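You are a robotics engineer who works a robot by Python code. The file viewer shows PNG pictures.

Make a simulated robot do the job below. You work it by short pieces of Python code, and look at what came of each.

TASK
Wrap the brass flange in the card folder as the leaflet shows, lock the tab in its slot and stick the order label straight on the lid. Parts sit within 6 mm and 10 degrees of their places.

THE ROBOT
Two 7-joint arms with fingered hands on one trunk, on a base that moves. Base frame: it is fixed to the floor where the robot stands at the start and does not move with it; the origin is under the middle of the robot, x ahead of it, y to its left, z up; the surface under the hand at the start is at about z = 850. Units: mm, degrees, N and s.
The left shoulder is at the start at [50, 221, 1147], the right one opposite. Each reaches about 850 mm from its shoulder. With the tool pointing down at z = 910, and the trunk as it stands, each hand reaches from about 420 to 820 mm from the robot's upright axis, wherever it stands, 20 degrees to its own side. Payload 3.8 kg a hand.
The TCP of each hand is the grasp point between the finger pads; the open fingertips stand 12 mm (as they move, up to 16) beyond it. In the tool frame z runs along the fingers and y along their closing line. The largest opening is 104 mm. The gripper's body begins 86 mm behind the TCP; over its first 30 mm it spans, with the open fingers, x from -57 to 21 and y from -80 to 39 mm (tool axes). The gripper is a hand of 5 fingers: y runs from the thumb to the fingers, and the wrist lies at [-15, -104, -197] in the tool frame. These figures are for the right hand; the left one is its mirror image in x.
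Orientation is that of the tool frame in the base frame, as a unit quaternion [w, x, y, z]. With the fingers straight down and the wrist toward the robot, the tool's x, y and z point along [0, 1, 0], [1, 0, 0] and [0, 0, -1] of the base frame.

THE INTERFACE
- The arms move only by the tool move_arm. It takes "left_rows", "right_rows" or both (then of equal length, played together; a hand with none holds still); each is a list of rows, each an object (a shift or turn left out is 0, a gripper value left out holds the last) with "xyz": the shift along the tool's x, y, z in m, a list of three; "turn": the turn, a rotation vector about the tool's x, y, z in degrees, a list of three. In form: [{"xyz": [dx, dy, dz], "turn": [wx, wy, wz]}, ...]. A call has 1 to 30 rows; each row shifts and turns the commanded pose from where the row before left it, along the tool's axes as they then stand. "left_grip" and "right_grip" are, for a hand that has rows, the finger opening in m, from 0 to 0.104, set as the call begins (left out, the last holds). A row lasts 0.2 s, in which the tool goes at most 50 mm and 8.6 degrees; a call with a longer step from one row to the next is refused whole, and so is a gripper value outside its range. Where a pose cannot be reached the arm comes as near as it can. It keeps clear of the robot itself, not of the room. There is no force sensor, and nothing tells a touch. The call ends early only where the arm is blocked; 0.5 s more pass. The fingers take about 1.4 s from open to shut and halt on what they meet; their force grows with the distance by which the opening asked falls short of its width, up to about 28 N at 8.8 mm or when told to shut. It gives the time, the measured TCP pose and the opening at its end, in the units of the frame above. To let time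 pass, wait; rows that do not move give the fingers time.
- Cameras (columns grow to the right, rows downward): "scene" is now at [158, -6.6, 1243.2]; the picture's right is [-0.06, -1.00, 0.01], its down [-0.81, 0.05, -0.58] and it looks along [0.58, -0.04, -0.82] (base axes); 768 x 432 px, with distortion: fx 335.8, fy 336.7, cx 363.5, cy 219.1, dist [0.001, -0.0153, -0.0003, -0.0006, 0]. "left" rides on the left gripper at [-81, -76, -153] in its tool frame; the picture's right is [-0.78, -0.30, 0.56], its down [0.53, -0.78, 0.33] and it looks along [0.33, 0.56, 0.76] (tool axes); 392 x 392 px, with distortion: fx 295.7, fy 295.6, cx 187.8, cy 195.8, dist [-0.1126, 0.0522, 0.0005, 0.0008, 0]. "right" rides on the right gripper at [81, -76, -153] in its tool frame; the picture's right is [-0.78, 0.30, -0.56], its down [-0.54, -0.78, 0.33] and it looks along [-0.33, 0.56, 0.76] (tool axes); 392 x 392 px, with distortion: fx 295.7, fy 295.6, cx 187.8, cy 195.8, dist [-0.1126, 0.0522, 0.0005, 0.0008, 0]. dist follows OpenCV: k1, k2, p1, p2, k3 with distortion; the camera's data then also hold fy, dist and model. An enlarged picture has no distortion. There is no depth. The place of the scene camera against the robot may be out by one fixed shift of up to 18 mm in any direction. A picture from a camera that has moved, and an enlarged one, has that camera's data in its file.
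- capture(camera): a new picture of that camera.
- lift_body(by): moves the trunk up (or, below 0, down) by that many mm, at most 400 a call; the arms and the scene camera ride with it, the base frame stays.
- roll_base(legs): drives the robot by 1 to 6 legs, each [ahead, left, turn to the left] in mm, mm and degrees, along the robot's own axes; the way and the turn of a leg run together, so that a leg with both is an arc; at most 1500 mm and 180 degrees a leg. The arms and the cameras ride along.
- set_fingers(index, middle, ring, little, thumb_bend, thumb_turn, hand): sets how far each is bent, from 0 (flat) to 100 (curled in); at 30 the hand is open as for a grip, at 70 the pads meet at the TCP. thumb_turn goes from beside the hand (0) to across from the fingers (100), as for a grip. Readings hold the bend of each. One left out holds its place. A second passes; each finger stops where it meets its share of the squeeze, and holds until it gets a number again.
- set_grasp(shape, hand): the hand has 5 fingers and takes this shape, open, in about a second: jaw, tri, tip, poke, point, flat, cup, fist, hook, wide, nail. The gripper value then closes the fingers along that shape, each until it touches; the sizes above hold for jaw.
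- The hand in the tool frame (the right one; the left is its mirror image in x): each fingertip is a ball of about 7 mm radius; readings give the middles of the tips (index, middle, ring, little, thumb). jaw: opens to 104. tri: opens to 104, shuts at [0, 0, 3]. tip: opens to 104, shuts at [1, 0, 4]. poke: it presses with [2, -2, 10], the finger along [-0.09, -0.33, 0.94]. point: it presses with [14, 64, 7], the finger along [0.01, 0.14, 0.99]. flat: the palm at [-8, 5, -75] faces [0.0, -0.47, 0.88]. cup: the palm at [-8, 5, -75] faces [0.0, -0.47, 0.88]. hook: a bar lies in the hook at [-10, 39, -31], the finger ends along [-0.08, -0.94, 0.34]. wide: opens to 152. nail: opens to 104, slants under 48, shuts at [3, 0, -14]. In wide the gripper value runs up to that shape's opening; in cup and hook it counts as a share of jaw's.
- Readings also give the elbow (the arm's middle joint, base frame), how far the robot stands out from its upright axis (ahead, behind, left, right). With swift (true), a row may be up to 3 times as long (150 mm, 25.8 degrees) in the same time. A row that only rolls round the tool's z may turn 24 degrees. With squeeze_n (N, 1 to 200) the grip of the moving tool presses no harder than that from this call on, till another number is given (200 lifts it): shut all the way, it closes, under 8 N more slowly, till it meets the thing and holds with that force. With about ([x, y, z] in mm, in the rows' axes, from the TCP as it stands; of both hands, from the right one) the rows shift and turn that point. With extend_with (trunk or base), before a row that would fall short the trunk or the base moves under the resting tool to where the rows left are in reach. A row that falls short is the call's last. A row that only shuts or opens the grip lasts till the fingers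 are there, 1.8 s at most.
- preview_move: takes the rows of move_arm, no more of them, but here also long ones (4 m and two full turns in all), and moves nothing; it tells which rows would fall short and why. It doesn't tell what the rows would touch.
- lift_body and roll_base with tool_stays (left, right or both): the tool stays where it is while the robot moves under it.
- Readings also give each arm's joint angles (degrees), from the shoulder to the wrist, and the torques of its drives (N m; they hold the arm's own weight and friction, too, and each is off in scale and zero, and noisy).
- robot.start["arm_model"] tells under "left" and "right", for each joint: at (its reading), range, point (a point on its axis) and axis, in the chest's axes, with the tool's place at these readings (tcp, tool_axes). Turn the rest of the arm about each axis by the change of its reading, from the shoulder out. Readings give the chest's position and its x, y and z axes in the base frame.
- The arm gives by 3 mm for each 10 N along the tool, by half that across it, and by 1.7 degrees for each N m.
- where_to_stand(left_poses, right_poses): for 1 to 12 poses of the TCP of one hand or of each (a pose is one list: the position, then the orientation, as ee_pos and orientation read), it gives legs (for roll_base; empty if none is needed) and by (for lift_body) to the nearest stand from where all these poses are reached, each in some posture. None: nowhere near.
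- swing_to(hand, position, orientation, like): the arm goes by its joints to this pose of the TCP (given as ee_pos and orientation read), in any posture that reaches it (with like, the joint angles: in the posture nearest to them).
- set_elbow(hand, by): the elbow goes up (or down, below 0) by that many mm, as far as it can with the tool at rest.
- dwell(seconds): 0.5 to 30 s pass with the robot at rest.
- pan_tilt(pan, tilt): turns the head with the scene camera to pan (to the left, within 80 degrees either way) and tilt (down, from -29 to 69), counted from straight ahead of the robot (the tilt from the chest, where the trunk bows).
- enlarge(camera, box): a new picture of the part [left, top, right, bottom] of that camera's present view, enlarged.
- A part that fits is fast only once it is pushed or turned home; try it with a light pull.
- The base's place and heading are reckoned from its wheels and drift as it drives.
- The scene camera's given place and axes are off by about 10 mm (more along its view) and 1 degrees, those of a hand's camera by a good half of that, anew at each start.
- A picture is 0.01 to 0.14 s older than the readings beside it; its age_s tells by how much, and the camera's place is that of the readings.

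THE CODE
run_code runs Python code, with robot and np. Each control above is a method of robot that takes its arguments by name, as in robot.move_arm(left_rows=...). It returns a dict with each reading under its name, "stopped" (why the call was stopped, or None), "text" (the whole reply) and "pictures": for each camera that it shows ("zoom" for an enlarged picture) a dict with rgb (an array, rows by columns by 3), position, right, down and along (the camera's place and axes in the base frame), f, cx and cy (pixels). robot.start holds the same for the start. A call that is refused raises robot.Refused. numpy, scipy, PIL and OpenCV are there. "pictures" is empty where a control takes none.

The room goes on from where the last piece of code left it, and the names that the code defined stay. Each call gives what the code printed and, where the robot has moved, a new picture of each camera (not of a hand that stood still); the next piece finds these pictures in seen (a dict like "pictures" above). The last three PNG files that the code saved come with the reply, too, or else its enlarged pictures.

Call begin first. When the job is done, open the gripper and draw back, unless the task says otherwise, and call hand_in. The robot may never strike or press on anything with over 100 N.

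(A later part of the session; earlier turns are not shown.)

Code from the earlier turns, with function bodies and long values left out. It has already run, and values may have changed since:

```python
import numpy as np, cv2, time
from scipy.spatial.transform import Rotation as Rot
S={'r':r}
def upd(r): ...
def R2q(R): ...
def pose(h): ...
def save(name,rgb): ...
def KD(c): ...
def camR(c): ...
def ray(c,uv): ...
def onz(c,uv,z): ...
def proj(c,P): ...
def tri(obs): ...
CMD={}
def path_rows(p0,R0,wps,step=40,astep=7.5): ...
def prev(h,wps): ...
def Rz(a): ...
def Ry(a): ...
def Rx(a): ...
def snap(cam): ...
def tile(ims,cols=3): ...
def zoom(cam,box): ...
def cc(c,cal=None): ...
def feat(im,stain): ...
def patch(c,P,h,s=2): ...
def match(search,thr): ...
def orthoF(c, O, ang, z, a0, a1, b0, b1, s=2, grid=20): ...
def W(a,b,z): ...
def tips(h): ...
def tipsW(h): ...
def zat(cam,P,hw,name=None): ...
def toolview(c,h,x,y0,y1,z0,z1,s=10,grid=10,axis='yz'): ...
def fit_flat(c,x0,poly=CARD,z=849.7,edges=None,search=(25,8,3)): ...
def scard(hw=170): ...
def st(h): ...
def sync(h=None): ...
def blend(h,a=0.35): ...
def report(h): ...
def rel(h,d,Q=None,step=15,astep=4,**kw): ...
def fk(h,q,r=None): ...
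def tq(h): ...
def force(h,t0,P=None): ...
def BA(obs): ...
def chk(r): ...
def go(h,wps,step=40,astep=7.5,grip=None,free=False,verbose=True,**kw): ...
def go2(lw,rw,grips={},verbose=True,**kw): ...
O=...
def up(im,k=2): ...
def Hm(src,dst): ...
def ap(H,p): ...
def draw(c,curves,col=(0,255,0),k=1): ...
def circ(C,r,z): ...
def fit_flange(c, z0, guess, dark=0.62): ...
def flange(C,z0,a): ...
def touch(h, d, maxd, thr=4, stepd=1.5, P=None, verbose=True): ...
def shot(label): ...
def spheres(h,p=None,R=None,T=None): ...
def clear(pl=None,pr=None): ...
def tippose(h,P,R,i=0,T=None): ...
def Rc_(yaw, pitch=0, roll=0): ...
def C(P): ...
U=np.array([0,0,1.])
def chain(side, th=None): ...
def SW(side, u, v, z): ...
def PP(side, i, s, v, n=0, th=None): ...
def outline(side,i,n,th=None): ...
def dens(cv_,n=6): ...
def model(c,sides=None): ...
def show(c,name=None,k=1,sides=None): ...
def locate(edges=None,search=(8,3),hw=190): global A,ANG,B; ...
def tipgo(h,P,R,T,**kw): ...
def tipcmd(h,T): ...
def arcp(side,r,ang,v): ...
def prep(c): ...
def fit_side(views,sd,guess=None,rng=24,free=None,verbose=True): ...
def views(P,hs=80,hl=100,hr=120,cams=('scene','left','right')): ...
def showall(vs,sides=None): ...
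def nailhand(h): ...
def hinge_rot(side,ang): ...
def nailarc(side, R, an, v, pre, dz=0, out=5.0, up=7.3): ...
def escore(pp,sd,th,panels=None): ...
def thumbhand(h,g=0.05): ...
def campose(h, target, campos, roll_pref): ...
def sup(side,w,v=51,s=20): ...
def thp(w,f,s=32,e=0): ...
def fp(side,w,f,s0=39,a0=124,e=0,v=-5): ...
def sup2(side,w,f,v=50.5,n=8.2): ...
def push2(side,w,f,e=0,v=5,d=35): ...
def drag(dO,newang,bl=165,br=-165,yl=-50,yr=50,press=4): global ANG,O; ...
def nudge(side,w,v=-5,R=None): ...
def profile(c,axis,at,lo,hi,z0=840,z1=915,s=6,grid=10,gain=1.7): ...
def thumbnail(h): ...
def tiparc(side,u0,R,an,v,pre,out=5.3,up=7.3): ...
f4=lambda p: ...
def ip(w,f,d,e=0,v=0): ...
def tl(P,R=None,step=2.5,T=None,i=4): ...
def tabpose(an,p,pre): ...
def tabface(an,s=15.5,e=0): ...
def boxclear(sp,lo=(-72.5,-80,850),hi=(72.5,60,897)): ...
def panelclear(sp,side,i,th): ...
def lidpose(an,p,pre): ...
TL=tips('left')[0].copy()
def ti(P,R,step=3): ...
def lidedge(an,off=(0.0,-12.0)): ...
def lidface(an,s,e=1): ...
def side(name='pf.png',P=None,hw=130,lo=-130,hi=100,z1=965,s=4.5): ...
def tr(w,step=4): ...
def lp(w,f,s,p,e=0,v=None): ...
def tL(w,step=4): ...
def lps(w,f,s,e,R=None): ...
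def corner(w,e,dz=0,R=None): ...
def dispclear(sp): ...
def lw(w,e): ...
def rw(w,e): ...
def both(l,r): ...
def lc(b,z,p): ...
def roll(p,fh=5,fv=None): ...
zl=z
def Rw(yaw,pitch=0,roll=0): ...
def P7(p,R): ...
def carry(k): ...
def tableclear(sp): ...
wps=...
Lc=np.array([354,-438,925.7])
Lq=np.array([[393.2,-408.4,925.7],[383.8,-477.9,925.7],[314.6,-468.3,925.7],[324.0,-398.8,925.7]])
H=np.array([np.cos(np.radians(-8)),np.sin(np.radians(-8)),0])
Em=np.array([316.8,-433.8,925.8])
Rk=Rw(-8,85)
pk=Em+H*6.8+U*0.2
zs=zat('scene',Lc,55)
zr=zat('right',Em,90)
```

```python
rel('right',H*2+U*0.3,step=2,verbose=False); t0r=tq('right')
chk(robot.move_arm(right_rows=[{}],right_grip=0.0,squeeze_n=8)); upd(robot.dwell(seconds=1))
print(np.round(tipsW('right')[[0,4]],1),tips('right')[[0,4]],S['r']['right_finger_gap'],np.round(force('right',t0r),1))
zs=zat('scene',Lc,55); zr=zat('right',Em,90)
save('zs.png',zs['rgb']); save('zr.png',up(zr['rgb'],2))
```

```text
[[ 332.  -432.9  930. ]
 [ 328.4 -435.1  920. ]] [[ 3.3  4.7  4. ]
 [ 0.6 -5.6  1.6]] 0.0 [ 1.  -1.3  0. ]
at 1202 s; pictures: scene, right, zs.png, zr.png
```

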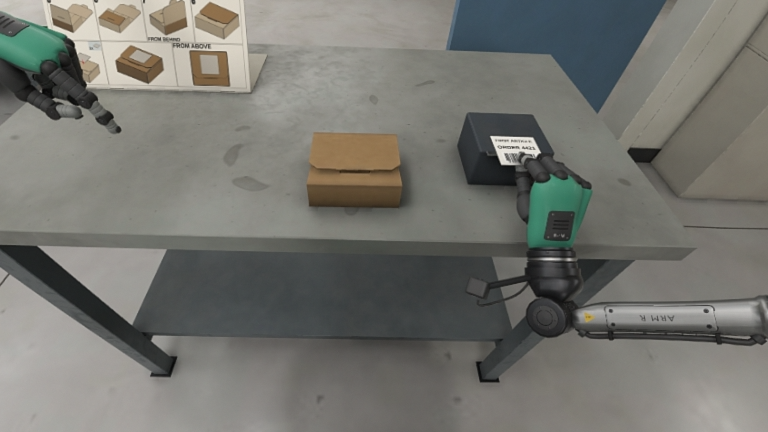

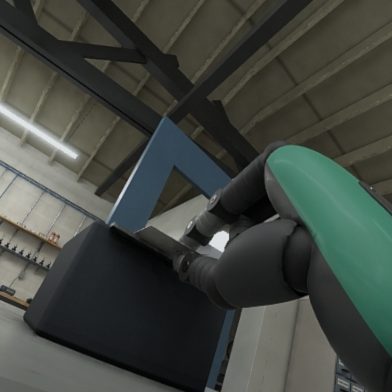

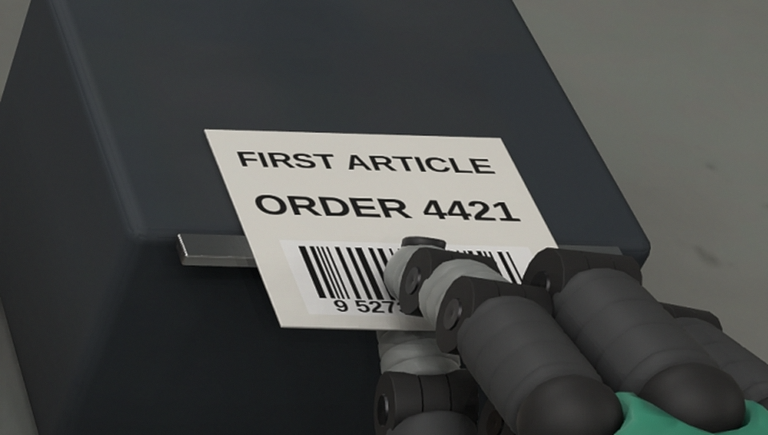

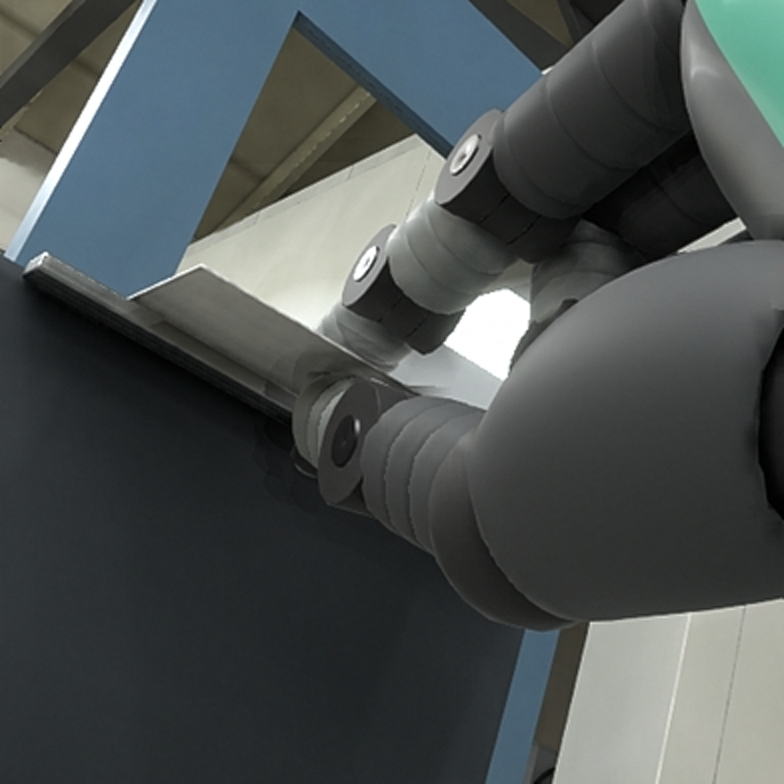

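```python
for i in range(5):
    rel('right',U*2.5-H*0.3,step=2.5,verbose=False); print(np.round(pose('right')[0],1),np.round(CMD['right'][0],1),np.round(force('right',t0r),1))
zs=zat('scene',Lc,55); zr=zat('right',Em,110)
save('zs.png',zs['rgb']); save('zr.png',up(zr['rgb'],2))
```

```text
[ 325.9 -434.3  928.1] [ 325.2 -435.   928.8] [-0.  -0.1 -0.1]
[ 325.7 -433.6  930.9] [ 324.9 -434.9  931.3] [-0.7 -0.3  0.1]
[ 324.8 -435.   933.1] [ 324.6 -434.9  933.8] [ 0.1 -0.4 -0.1]
[ 325.4 -434.1  937.2] [ 324.3 -434.9  936.3] [-0.5 -0.2 -0.1]
[ 323.5 -434.1  939.7] [ 324.  -434.8  938.8] [-0.3 -0.3 -0.1]
at 1205 s; pictures: scene, right, zs.png, zr.png
```

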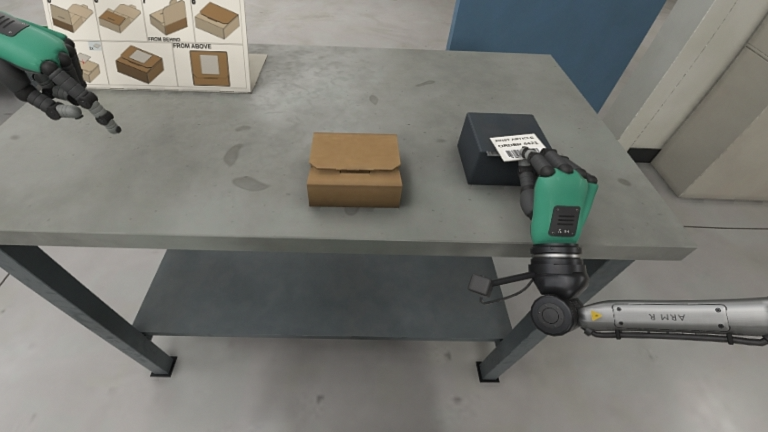

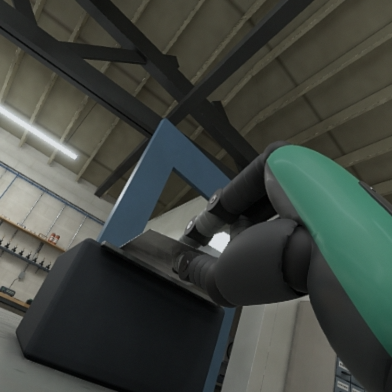

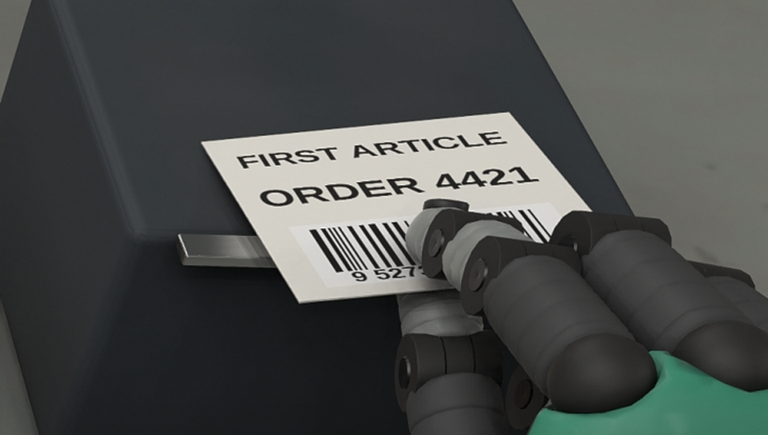

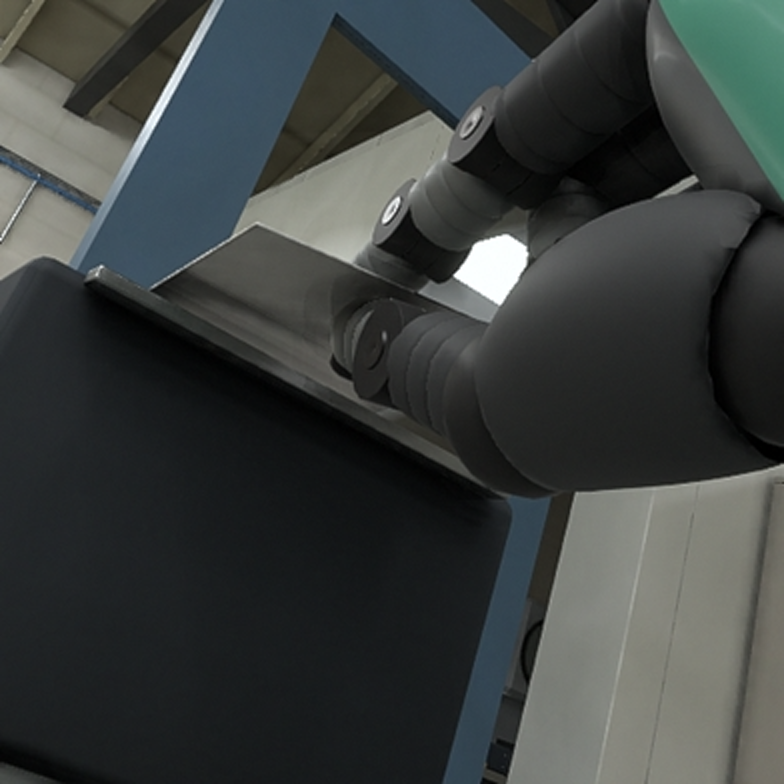

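```python
rel('right',U*30-H*3,step=5,free=True); upd(robot.dwell(seconds=2))
Lm=pose('right')[0]+H*25
zs=zat('scene',Lm,55); zr=zat('right',Lm,130)
save('zs.png',zs['rgb']); save('zr.png',up(zr['rgb'],2)); print(tips('right')[[0,4]])
```

```text
right at [ 320.9 -432.6  967.7] err [-0.2  1.8 -1.1] ang [ 0.1  0.1 -0.2] q [69.7, 70.9, -111.4, 115.2, -73.4, -92.2, 133.0]
[[ 3.3  4.7  4. ]
 [ 1.  -5.8  2.7]]
at 1209 s; pictures: scene, right, zs.png, zr.png
```

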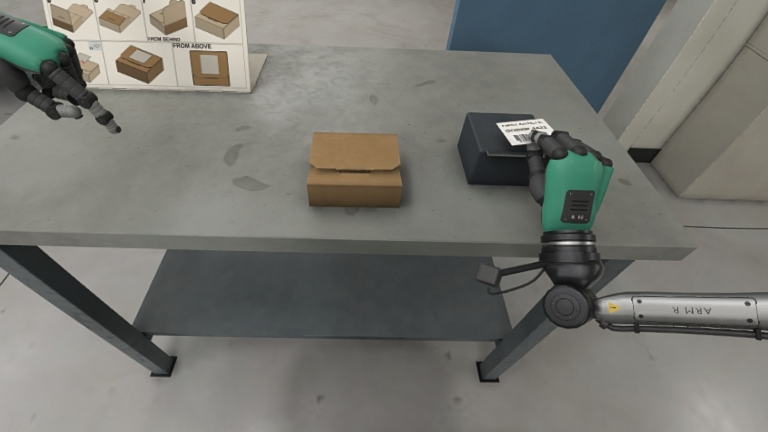

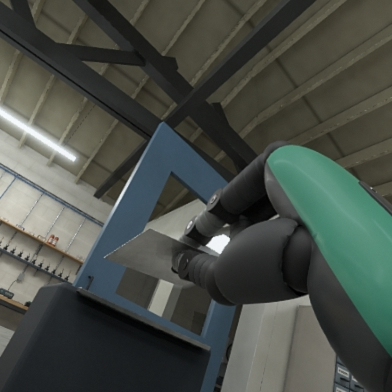

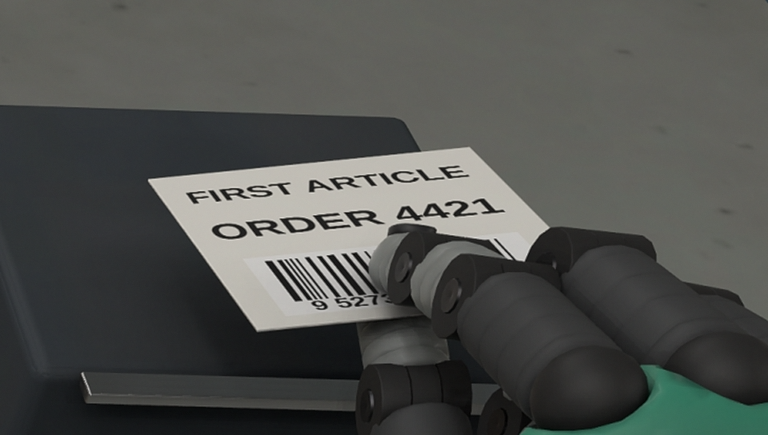

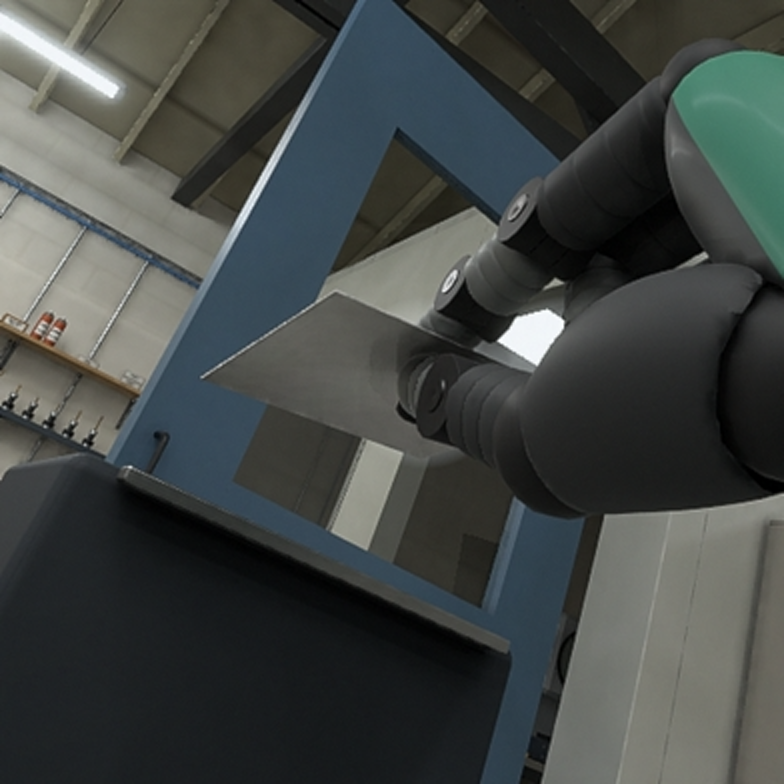

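```python
from scipy.optimize import least_squares
LK={'TL':(-35,35,0),'TR':(35,35,0),'BR':(35,-35,0),'BL':(-35,-35,0)}   # label frame: x right, y up the text, z out of the face
def fit_label(obs,c0,R0):
    def f(x):
        R=Rot.from_rotvec(x[3:]).as_matrix()@R0; out=[]
        for c,k,uv in obs:
            P=c0+x[:3]+R@np.array(LK[k],float); o,d=ray(cc(c),uv); out+=list(np.cross(P-o,d)*(1 if c['cam']=='scene' else 0.6))
        return out
    s=least_squares(f,np.zeros(6)); print('res',np.round(np.abs(s.fun).max(),2))
    return c0+s.x[:3],Rot.from_rotvec(s.x[3:]).as_matrix()@R0
R0=np.c_[np.cross(H,U),H,U]
cL,RLb=fit_label([(zs,'TL',(147.5,179.5)),(zs,'TR',(470.5,147)),(zs,'BL',(257.5,331.5)),(zr,'TL',(100,188.5)),(zr,'BL',(167.5,146))],Lm,R0)
p,R=pose('right'); cLt=R.T@(cL-p); RLt=R.T@RLb
print(np.round(cL,1),np.round(Rot.from_matrix(R0.T@RLb).as_euler('xyz',degrees=True),1)); print(np.round(cLt,1),np.round(RLt,3))
print(np.round(proj(cc(zr),cL+RLb@np.array(LK['TR'],float))*2))
zb=zat('scene',W(0,0,890),70); show(zb,'zs.png',sides=['lid']); save('zb.png',zb['rgb'])
```

```text
res 0.18
[ 345.3 -435.4  965.5] [-9.4 -7.4  2.1]
[ 1.5 -1.2 25.4] [[-0.99  0.02  0.13]
 [ 0.13 -0.07  0.99]
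 [ 0.03  1.    0.07]]
[[423. 460.]]
at 1209 s; pictures: zs.png, zb.png
```

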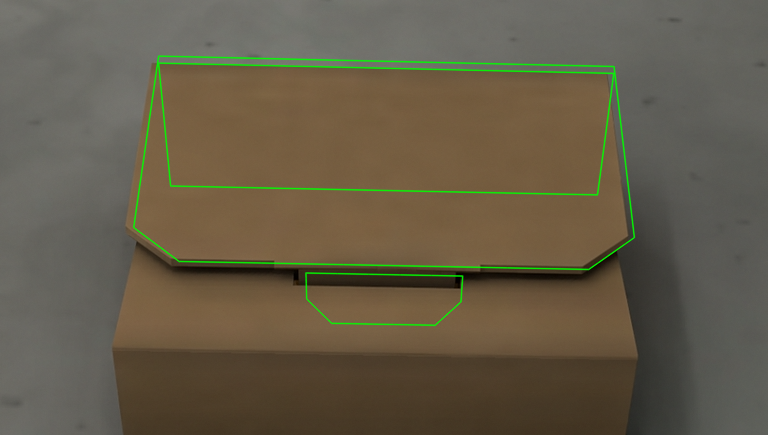

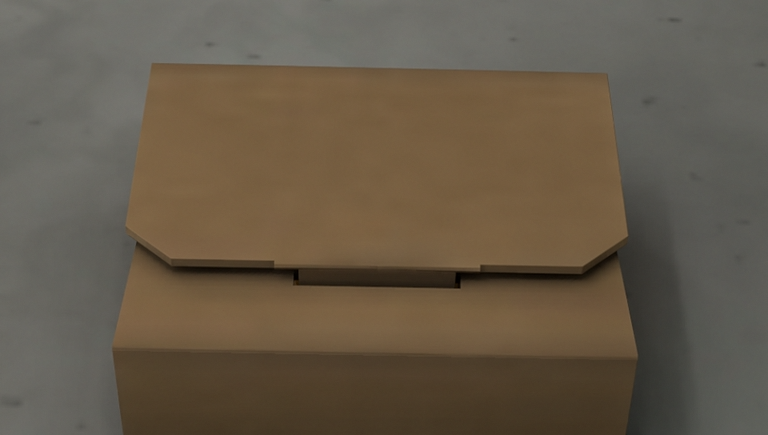

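```python
uvs=[(152.5,63),(608,73.5),(125.5,226),(628,236),(172,259),(583,267)]
Q=np.array([onz(cc(zb),uv,902.0) for uv in uvs]); print(np.round([C(q) for q in Q],1))
d=(Q[1]-Q[0])+(Q[3]-Q[2])+(Q[5]-Q[4]); an=np.degrees(np.arctan2(d[1],d[0])); print(an,[round(np.linalg.norm(Q[i+1]-Q[i]),1) for i in(0,2,4)])
ANG=an; A=Rz(ANG)@np.array([1.,0,0]); B=Rz(ANG)@np.array([0,1.,0])
far=(Q[0]+Q[1])/2; near=(Q[4]+Q[5])/2; print('lid length',(far-near)@B,'skew',(far-near)@A)
mid=(far+near)/2; O[:2]=(mid-B*13.7)[:2]; print(O,np.round([C(q) for q in Q],1))
```

```text
[[-73.   57.6 902. ]
 [ 69.5  57.5 902. ]
 [-73.8 -19.7 902. ]
 [ 69.9 -19.7 902. ]
 [-59.4 -33.4 902. ]
 [ 56.1 -33.3 902. ]]
-97.20306908837735 [np.float64(142.5), np.float64(143.6), np.float64(115.5)]
lid length 90.86587863643949 skew -0.052609731167837716
[ 391.61 -188.62  849.3 ] [[-71.3  59.2 902. ]
 [ 71.2  59.1 902. ]
 [-72.1 -18.1 902. ]
 [ 71.6 -18.1 902. ]
 [-57.7 -31.8 902. ]
 [ 57.8 -31.7 902. ]]
at 1209 s; pictures: none, as the robot has not moved
```

```python
Rv=Rw(-85,28); w=tippose('left',W(-125,55,935),Rv,T=TL)
wp=[tippose('left',W(-220,55,975),Rw(-88,15),T=TL),w]
print(prev('left',wp)['text']); print(clear(w,None)[0])
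go('left',wp,step=25,astep=5,free=True)
zl=zat('left',W(-71.5,0,885),90); save('zl.png',up(zl['rgb'],2)); save('pf.png',profile(zl,'a',-71.5,-80,80,z0=845,z1=925,s=6))
```

```text
left hand would fall short: row 1, 2 (row 1: the arm is stretched; short by 86.0 mm and 11.0 degrees; the last pose is in reach with the trunk moved by -150.0 mm; with extend_with the robot looks for a place from which the rows are in reach)
left fingertips at the last pose, as now bent (base frame): [[460.0, -70.0, 933.0], [477.0, 21.0, 951.0], [491.0, 27.0, 955.0], [503.0, 30.0, 958.0], [453.0, -28.0, 941.0]]
357.1
SHORT: left hand out of reach, approached as far as the arm can: row 3 (row 3: the arm is stretched; short by 12.0 mm and 1.0 degrees)
left at [433.6 146.6 973. ] err [-36.4 160.9  67.8] ang [21.8  0.  -7.2] q [94.9, 20.4, -53.9, 7.8, 97.0, -102.4, -101.0]
Traceback (most recent call last):
  File "code180", line 5, in <module>
    go('left',wp,step=25,astep=5,free=True)
    ~~^^^^^^^^^^^^^^^^^^^^^^^^^^^^^^^^^^^^^
  File "code23", line 19, in go
    if r['stopped'] or np.linalg.norm(pose(h)[0]-p1)>20: sync(h); raise RuntimeError('stopped: '+str(r['stopped']))
                                                                  ^^^^^^^^^^^^^^^^^^^^^^^^^^^^^^^^^^^^^^^^^^^^^^^^^
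RuntimeError: stopped: left hand out of reach, approached as far as the arm can: row 3 (row 3: the arm is stretched; short by 12.0 mm and 1.0 degrees)
at 1210 s; pictures: scene, left
```

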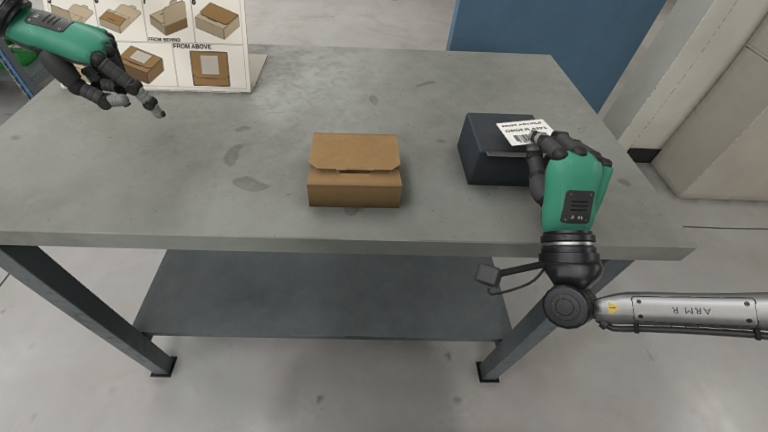

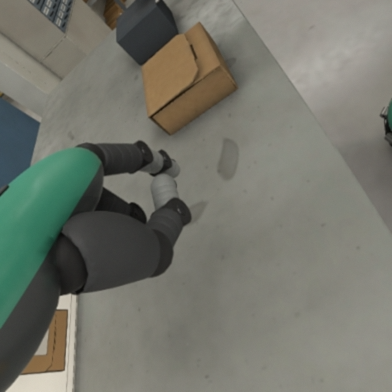

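```python
def ok(h,wps):
    t=prev(h,wps)['text']; good=t.startswith('every row')
    if not good: print(t[:260])
    return good
Rv=Rw(-58,22)
wp=[tippose('left',np.array([400,50,970.]),Rw(-65,15),T=TL),tippose('left',W(-125,30,935),Rv,T=TL)]
pin=tippose('left',W(0,46,910),Rw(-58,15),T=TL)
print(ok('left',wp+[(pin[0]+U*30,pin[1]),pin]))
if ok('left',wp):
    go('left',wp,step=25,astep=5,free=True)
    zl=zat('left',W(-71.5,0,885),100); save('zl.png',up(zl['rgb'],2)); save('pf.png',profile(zl,'a',-71.5,-80,80,z0=845,z1=925,s=6))
```

```text
True
left at [415.7  -9.4 912.4] err [-1.1  1.9  1.2] ang [-0.1 -0.1 -0.2] q [53.0, 41.7, -41.3, 85.8, 91.4, -51.4, -40.7]
at 1213 s; pictures: scene, left, zl.png, pf.png
```

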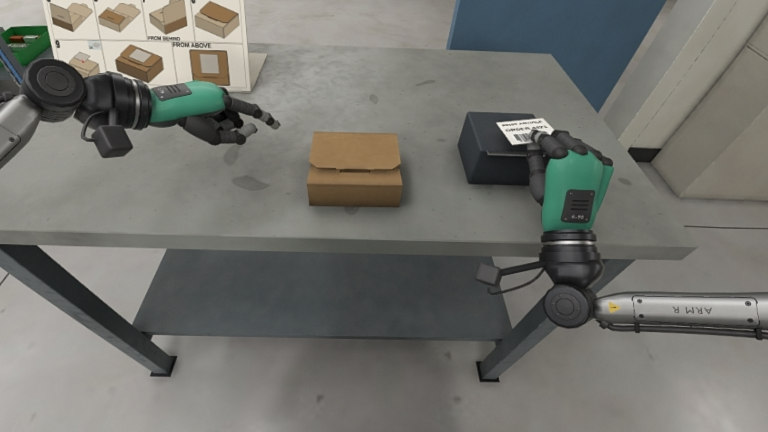

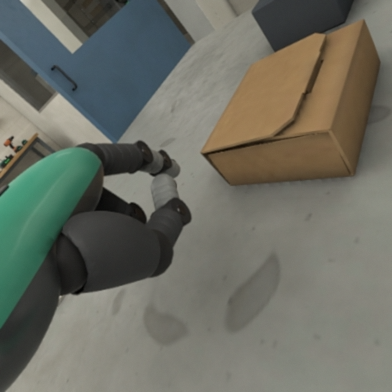

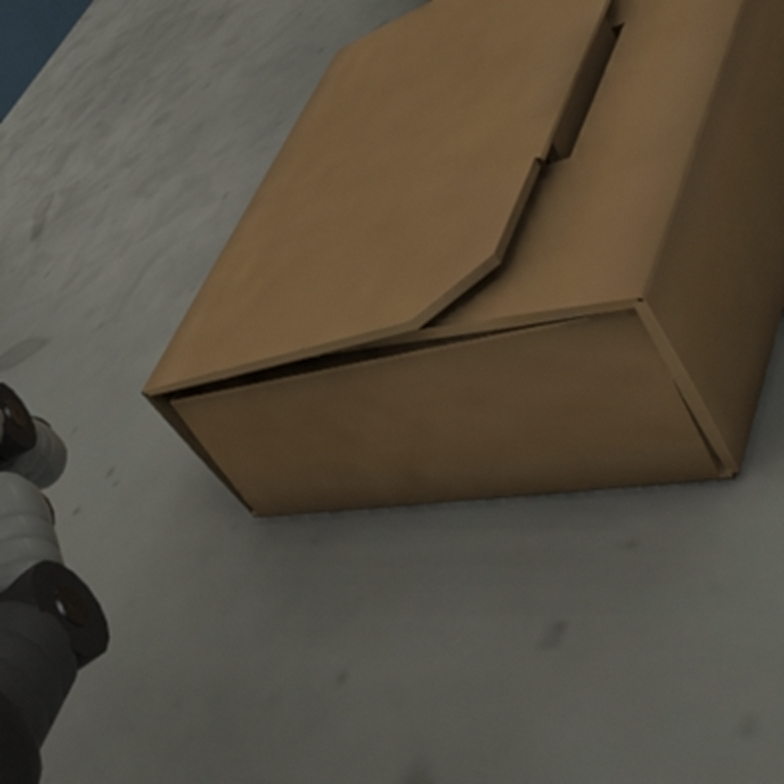

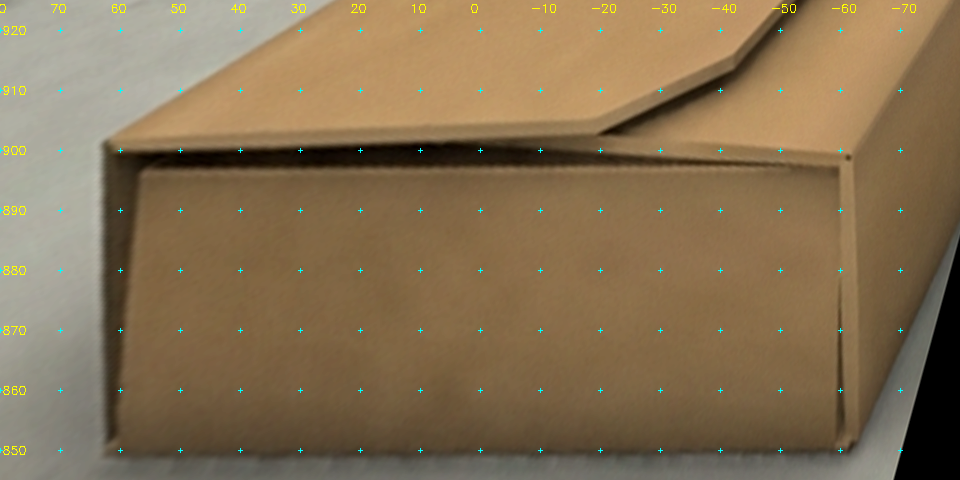

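```python
Rl=Rw(-58,12)
wp=[tippose('left',W(-60,0,945),Rl,T=TL),tippose('left',W(0,-25,935),Rl,T=TL),tippose('left',W(0,-25,917),Rl,T=TL)]
print([clear(w,None)[0] for w in wp])
if ok('left',wp+[tippose('left',W(0,-25,893),Rl,T=TL)]):
    go('left',wp,step=15,free=True); t0=tq('left')
    for z_ in(912,908,904,900,896,893): tL(tippose('left',W(0,-25,z_),Rl,T=TL),step=3)
    upd(robot.dwell(seconds=5))
    tL(tippose('left',W(0,-25,915),Rl,T=TL),step=3)
    go('left',[wp[0],tippose('left',W(-125,30,935),Rv,T=TL)],step=20,free=True)
    ims=[]
    for dt in(0.5,30):
        upd(robot.dwell(seconds=dt)); zl=zat('left',W(-71.5,0,885),100); ims.append(profile(zl,'a',-71.5,-80,80,z0=875,z1=925,s=6))
    save('pf.png',np.vstack(ims)); zb=zat('scene',W(0,0,890),70); save('zb.png',zb['rgb'])
```

```text
[np.float64(273.3), np.float64(212.2), np.float64(210.2)]
left at [ 345.7 -126.2  903.5] err [ 0.8 -0.5 -0.4] ang [ 0.1 -0.1  0. ] q [58.1, 35.7, -54.7, 100.9, 66.2, -55.1, -7.5]
L [  0. -25. 912.] [ -1.6 -27.5 910.5] [ 1.2 -0.8 -0.2]
L [  0. -25. 908.] [  0.5 -27.3 907.6] [ 0.5 -1.1  0.9]
L [  0. -25. 904.] [ -0.  -27.2 906.7] [-0.   0.   3.8]
L [  0. -25. 900.] [  0.3 -27.5 907.3] [-0.8  1.9  7.8]
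L [  0. -25. 896.] [  0.  -27.7 905.2] [-1.4  3.2 12. ]
L [  0. -25. 893.] [  0.8 -26.8 905.5] [-3.9  6.1 16.8]
L [  0. -25. 915.] [ -7.1 -31.1 910.1] [ 2.  -1.9 -1.6]
left at [416.8 -11.  908.9] err [-0.   0.3 -2.3] ang [0.  0.1 0.2] q [53.4, 41.7, -42.7, 85.4, 91.5, -50.5, -40.4]
at 1260 s; pictures: scene, left, pf.png, zb.png
```

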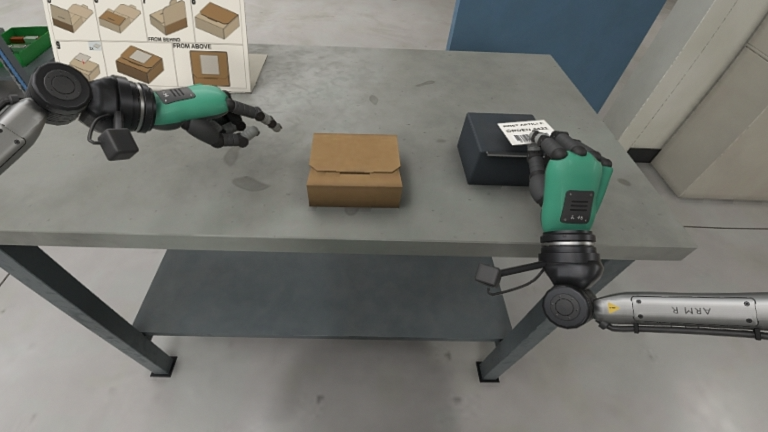

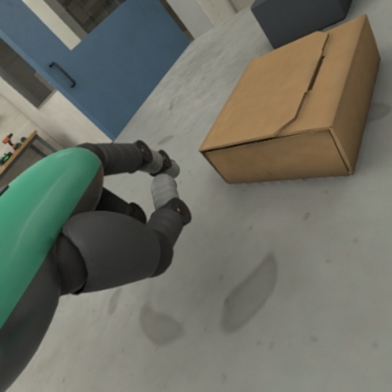

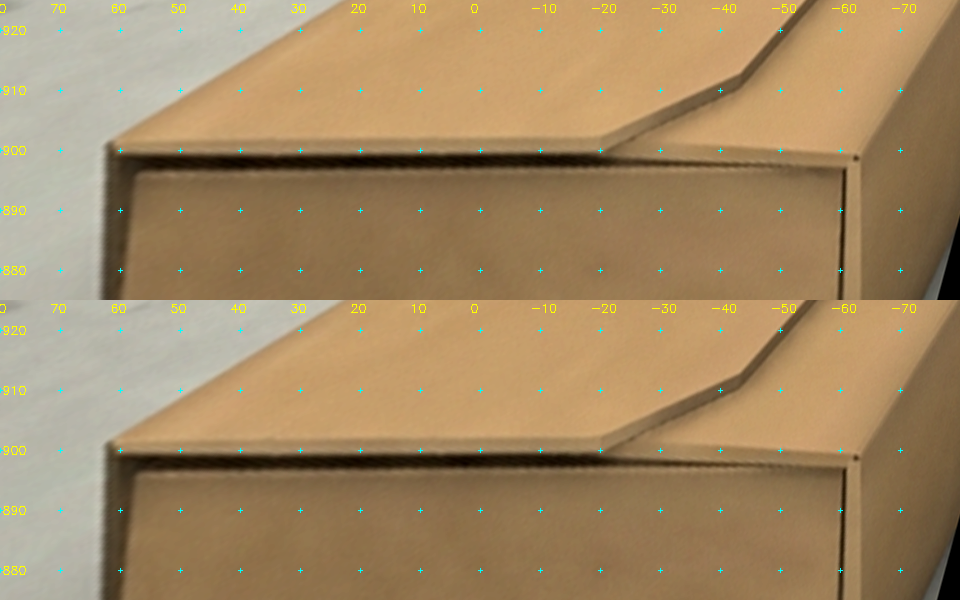

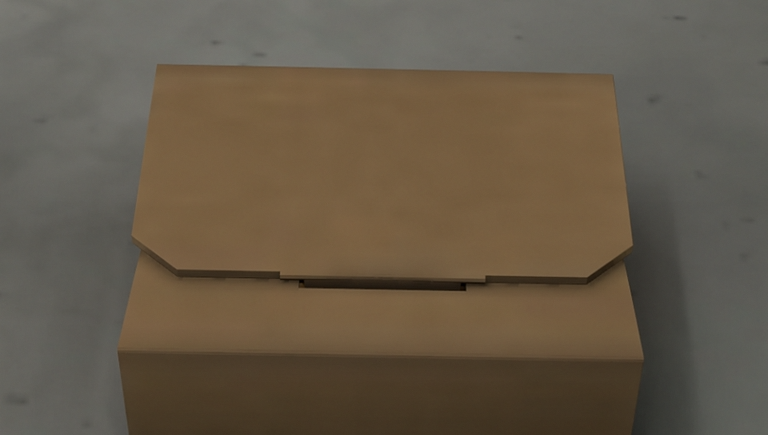

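```python
def fit_lid(zb,uvs):
    global ANG,A,B
    Q=np.array([onz(cc(zb),uv,902.0) for uv in uvs])
    d=(Q[1]-Q[0])+(Q[3]-Q[2])+(Q[5]-Q[4]); ANG=np.degrees(np.arctan2(d[1],d[0])); A=Rz(ANG)@np.array([1.,0,0]); B=Rz(ANG)@np.array([0,1.,0])
    far=(Q[0]+Q[1])/2; near=(Q[4]+Q[5])/2; O[:2]=((far+near)/2-B*13.7)[:2]; print(O,ANG,np.round([C(q)[:2] for q in Q],1).tolist())
fit_lid(zb,[(157.5,64.5),(613,74.5),(132,235),(633,244.5),(179,269),(587,277)])
BC=14.5
def place(th,gap,db=0,da=0):
    t=np.radians(th); y=B*np.cos(t)-U*np.sin(t); Rl_=np.c_[A,y,np.cross(A,y)]
    c=W(da,BC+35+db,902.3+gap)-35*y; R=Rl_@RLt.T; return (c-R@cLt,R)
w=place(28,0); sp=spheres('right',*w); print(np.round(C(w[0]),1),tableclear(sp),boxclear(sp,(-72,-63,850),(72,62,900)))
wp=[(pose('right')[0]+np.array([-10,60,10]),None),place(28,50),place(28,18)]
wp[0]=(wp[0][0],CMD['right'][1])
print([clear(None,x)[0] for x in wp])
if ok('right',wp+[w]): go('right',wp,step=15,astep=3,free=True)
upd(robot.dwell(seconds=1))
zs=zat('scene',W(0,10,915),70); zl=zat('left',W(0,-20,920),120); zr=zat('right',pose('right')[0]+pose('right')[1]@cLt,130)
save('zs.png',zs['rgb']); save('zl.png',up(zl['rgb'],2)); save('zr.png',up(zr['rgb'],2))
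def lcorn(): 
    p,R=pose('right'); return np.array([p+R@(cLt+RLt@np.array(LK[k],float)) for k in('TL','TR','BR','BL')])
for c,k in((zs,1),(zl,2),(zr,2)): print(np.round(proj(cc(c),lcorn())*k).tolist())
```

```text
[ 388.16 -188.17  849.3 ] -97.15224053940443 [[-71.2, 60.8], [71.1, 60.8], [-71.3, -19.4], [71.1, -19.3], [-56.9, -33.3], [57.1, -33.5]]
[  0.9  -4.3 929.9] 46.8 12.2
[np.float64(308.1), np.float64(91.8), np.float64(106.0)]
right at [ 383.5 -189.   947.8] err [-0.3 -0.5 -0.1] ang [-0.  -0.3  0.3] q [67.5, 28.7, -96.9, 104.5, -43.6, -96.8, 108.0]
[[271.0, 120.0], [505.0, 124.0], [521.0, 159.0], [256.0, 153.0]]
[[198.0, 357.0], [283.0, 213.0], [405.0, 18.0], [312.0, 179.0]]
[[210.0, 367.0], [434.0, 450.0], [605.0, 396.0], [345.0, 279.0]]
at 1266 s; pictures: scene, right, zs.png, zl.png, zr.png
```

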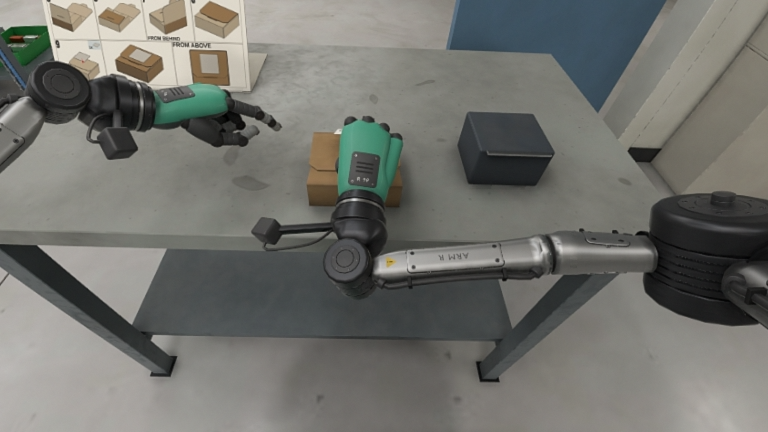

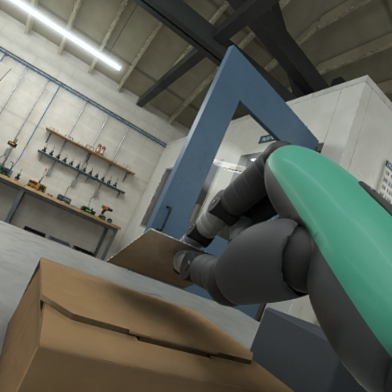

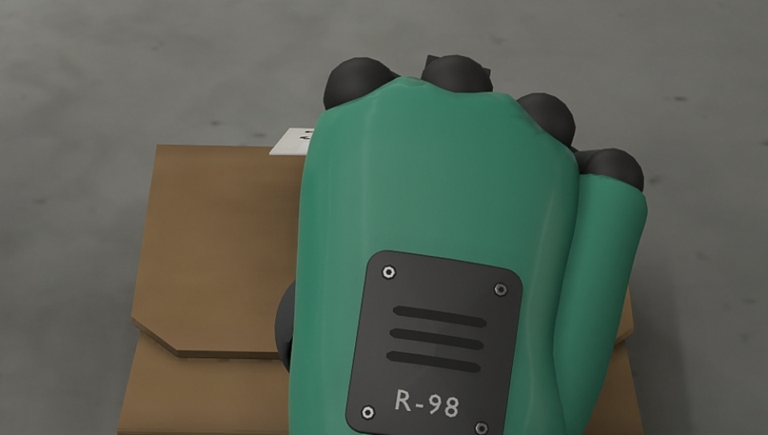

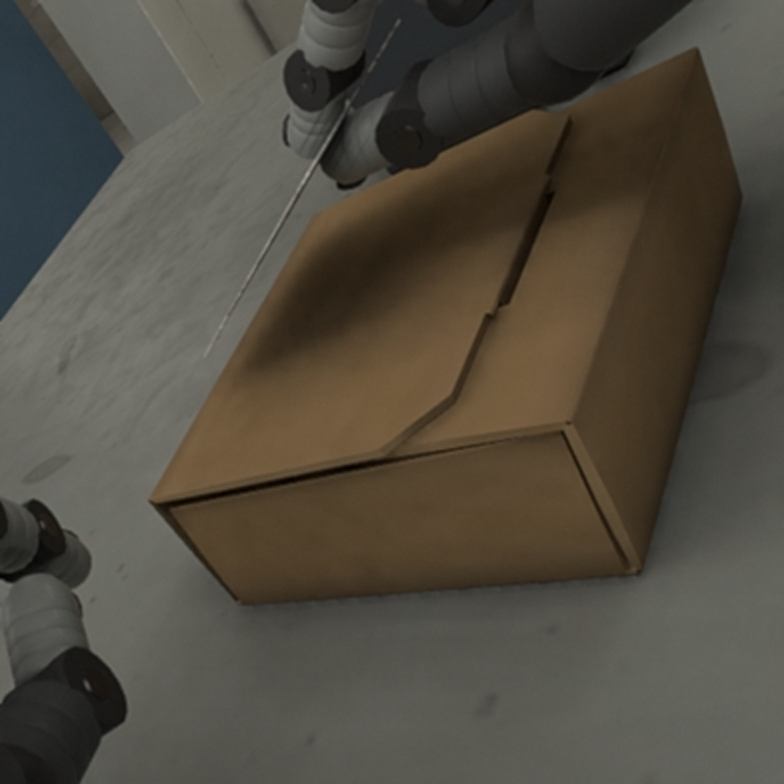

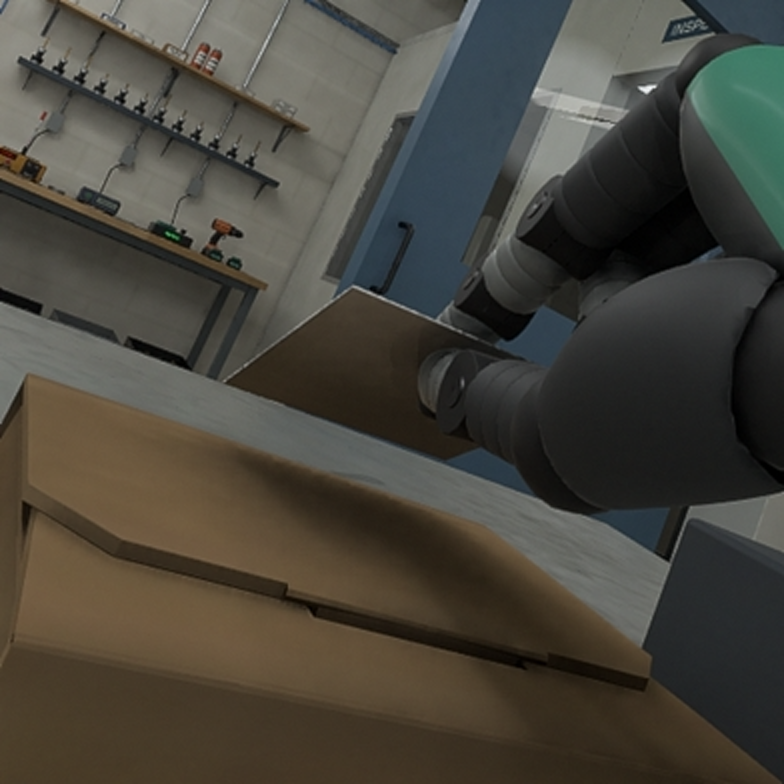

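```python
p,R=pose('right')
obs=[(zs,'TL',(290,127.5)),(zs,'BL',(269,154.5)),(zl,'TL',(102.5,179)),(zl,'BR',(200,10)),(zr,'TL',(111,191.5)),(zr,'BL',(177,143)),(zr,'TR',(222,230.5))]
cL,RLb=fit_label(obs,p+R@cLt,R@RLt)
cLt_old,RLt_old=cLt.copy(),RLt.copy()
cLt=R.T@(cL-p); RLt=R.T@RLb
print(np.round(cLt,1),np.round(Rot.from_matrix(RLt_old.T@RLt).as_euler('xyz',degrees=True),1))
print(np.round([C(q) for q in lcorn()],1))
for c,k in((zs,1),(zl,2),(zr,2)): print(np.round(proj(cc(c),lcorn())*k).tolist())
print(tips('right')[[0,4]])
# how well do the hand cameras see the lid's corners?
LidC=np.array([W(-71.3,61,902),W(71.3,61,902),W(-71.3,-19.4,902),W(71.3,-19.4,902),W(-57,-33.4,902)])
for c,k in((zs,1),(zl,2),(zr,2)): print(np.round(proj(cc(c),LidC)*k).tolist())
```

```text
res 0.73
[-2.7 -1.6 28.1] [-1.7 -0.8 -1.4]
[[-29.6  51.1 916.8]
 [ 40.3  50.3 918.4]
 [ 38.8 -10.6 952.9]
 [-31.2  -9.8 951.2]]
[[289.0, 126.0], [521.0, 129.0], [533.0, 155.0], [270.0, 153.0]]
[[207.0, 357.0], [289.0, 210.0], [403.0, 16.0], [310.0, 183.0]]
[[220.0, 385.0], [443.0, 460.0], [610.0, 399.0], [350.0, 292.0]]
[[ 0.8  5.4  3.6]
 [ 0.1 -5.7  3.8]]
[[157.0, 145.0], [615.0, 155.0], [132.0, 316.0], [635.0, 326.0], [179.0, 350.0]]
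[[156.0, 495.0], [320.0, 207.0], [390.0, 446.0], [541.0, 103.0], [463.0, 390.0]]
[[29.0, 376.0], [487.0, 529.0], [27.0, 490.0], [655.0, 663.0], [122.0, 548.0]]
at 1266 s; pictures: none, as the robot has not moved
```

```python
w=place(25,7)
go('right',[w],step=4,astep=2,free=True)
zs=zat('scene',W(0,10,915),70); zl=zat('left',W(0,-20,915),130); zr=zat('right',pose('right')[0]+pose('right')[1]@cLt,130)
save('pf.png',profile(zl,'a',-3,-80,110,z0=885,z1=965,s=5)); save('zl.png',up(zl['rgb'],2)); save('zr.png',up(zr['rgb'],2))
print(np.round([C(q) for q in lcorn()],1))
for c,k in((zs,1),(zl,2),(zr,2)): print(np.round(proj(cc(c),lcorn())*k).tolist())
```

```text
right at [ 382.  -185.7  934.6] err [ 1.6 -1.1 -0.6] ang [ 0.  -0.  -0.2] q [65.5, 26.7, -98.8, 100.2, -49.4, -98.0, 112.6]
[[-33.9  51.3 908.7]
 [ 36.1  51.  908.7]
 [ 35.8 -12.4 938.3]
 [-34.2 -12.1 938.3]]
[[276.0, 148.0], [505.0, 154.0], [518.0, 204.0], [260.0, 198.0]]
[[260.0, 356.0], [336.0, 224.0], [458.0, 64.0], [376.0, 214.0]]
[[211.0, 391.0], [433.0, 464.0], [600.0, 406.0], [342.0, 302.0]]
at 1267 s; pictures: scene, right, pf.png, zl.png, zr.png
```

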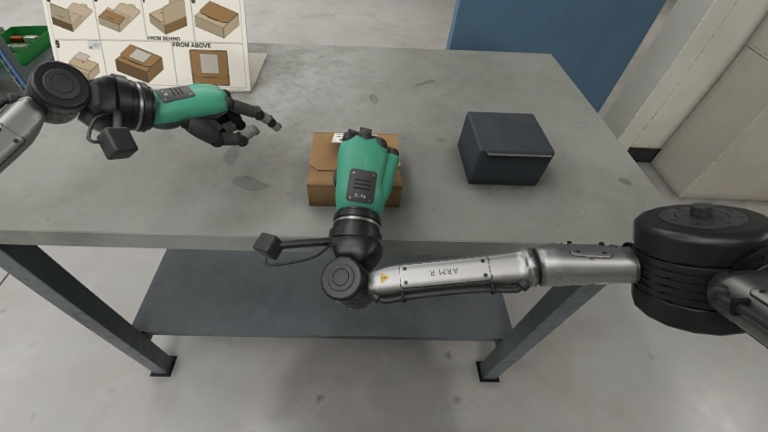

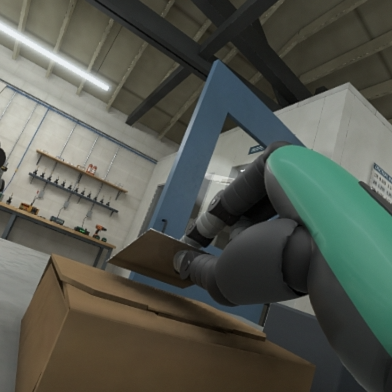

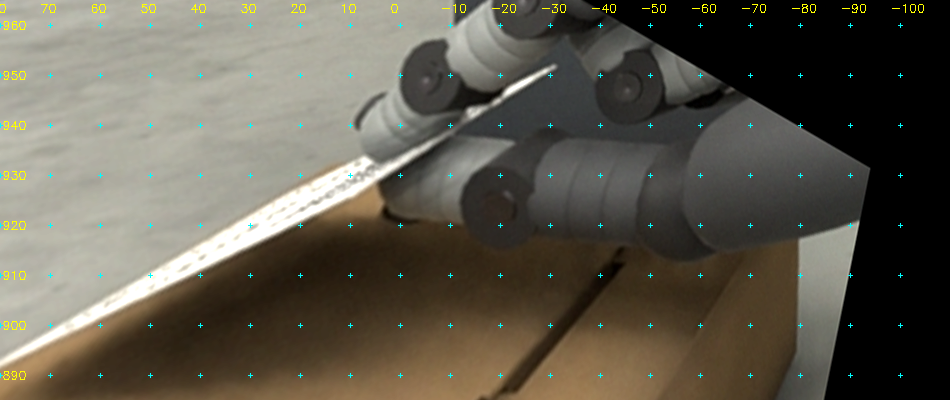

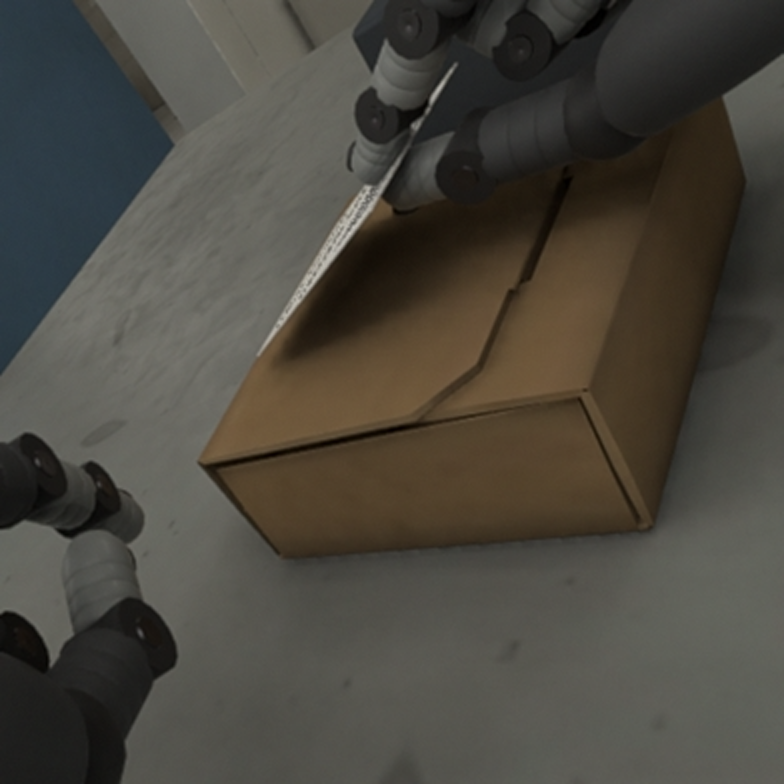

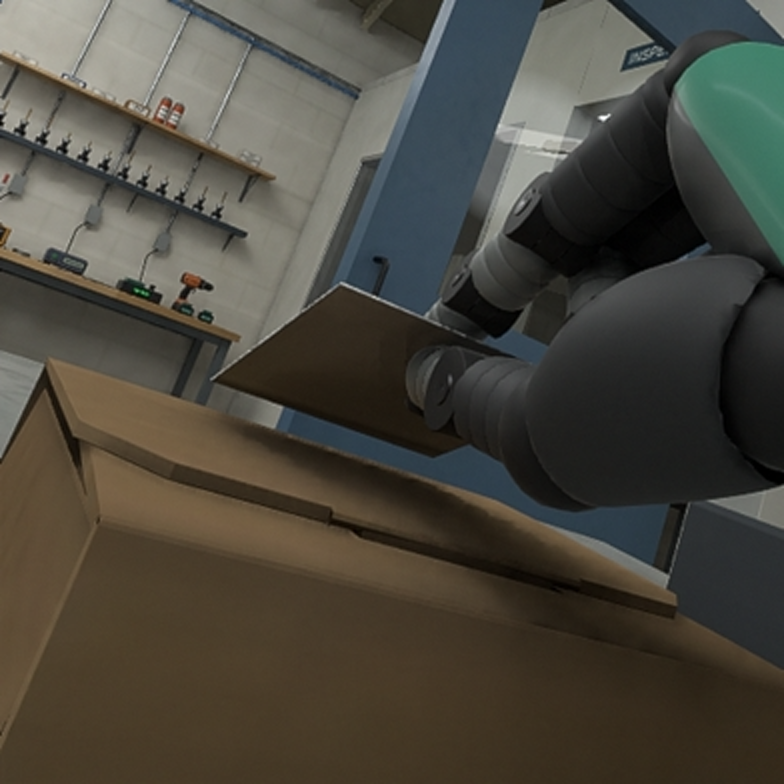

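```python
Rl=Rw(-66,12)
wp=[tippose('left',W(-70,62,940),Rl,T=TL),tippose('left',W(0,50,930),Rl,T=TL),tippose('left',W(0,49,920),Rl,T=TL)]
print([clear(w,None)[0] for w in wp])
assert ok('left',wp+[tippose('left',W(0,49,900),Rl,T=TL)]) and min(clear(w,None)[0] for w in wp)>8
go('left',wp,step=15,free=True); t0=tq('left'); print(np.round(C(tipsW('left')[0]),1))
zl=zat('left',W(0,30,910),130); zr=zat('right',pose('right')[0]+pose('right')[1]@cLt,130); zs=zat('scene',W(0,10,915),70)
save('zs.png',zs['rgb']); save('zl.png',up(zl['rgb'],2)); save('zr.png',up(zr['rgb'],2))
for c,k in((zs,1),(zl,2),(zr,2)): print(np.round(proj(cc(c),lcorn())*k).tolist(),np.round(proj(cc(c),LidC)*k).tolist())
```

```text
[np.float64(76.3), np.float64(21.9), np.float64(19.8)]
left at [ 422.1 -130.8  906.1] err [-1.3  1.2 -0.8] ang [-0.3  0.3  0.1] q [67.5, 23.8, -54.8, 73.1, 82.1, -58.1, -33.3]
[ -1.6  46.7 920.1]
[[277.0, 148.0], [506.0, 154.0], [519.0, 204.0], [261.0, 197.0]] [[157.0, 145.0], [615.0, 155.0], [132.0, 316.0], [635.0, 326.0], [179.0, 350.0]]
[[295.0, 525.0], [366.0, 305.0], [509.0, 161.0], [437.0, 439.0]] [[241.0, 677.0], [382.0, 237.0], [533.0, 707.0], [627.0, 154.0], [615.0, 635.0]]
[[212.0, 391.0], [434.0, 465.0], [600.0, 406.0], [342.0, 301.0]] [[52.0, 365.0], [502.0, 507.0], [82.0, 434.0], [683.0, 606.0], [181.0, 479.0]]
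at 1270 s; pictures: scene, left, zs.png, zl.png, zr.png
```

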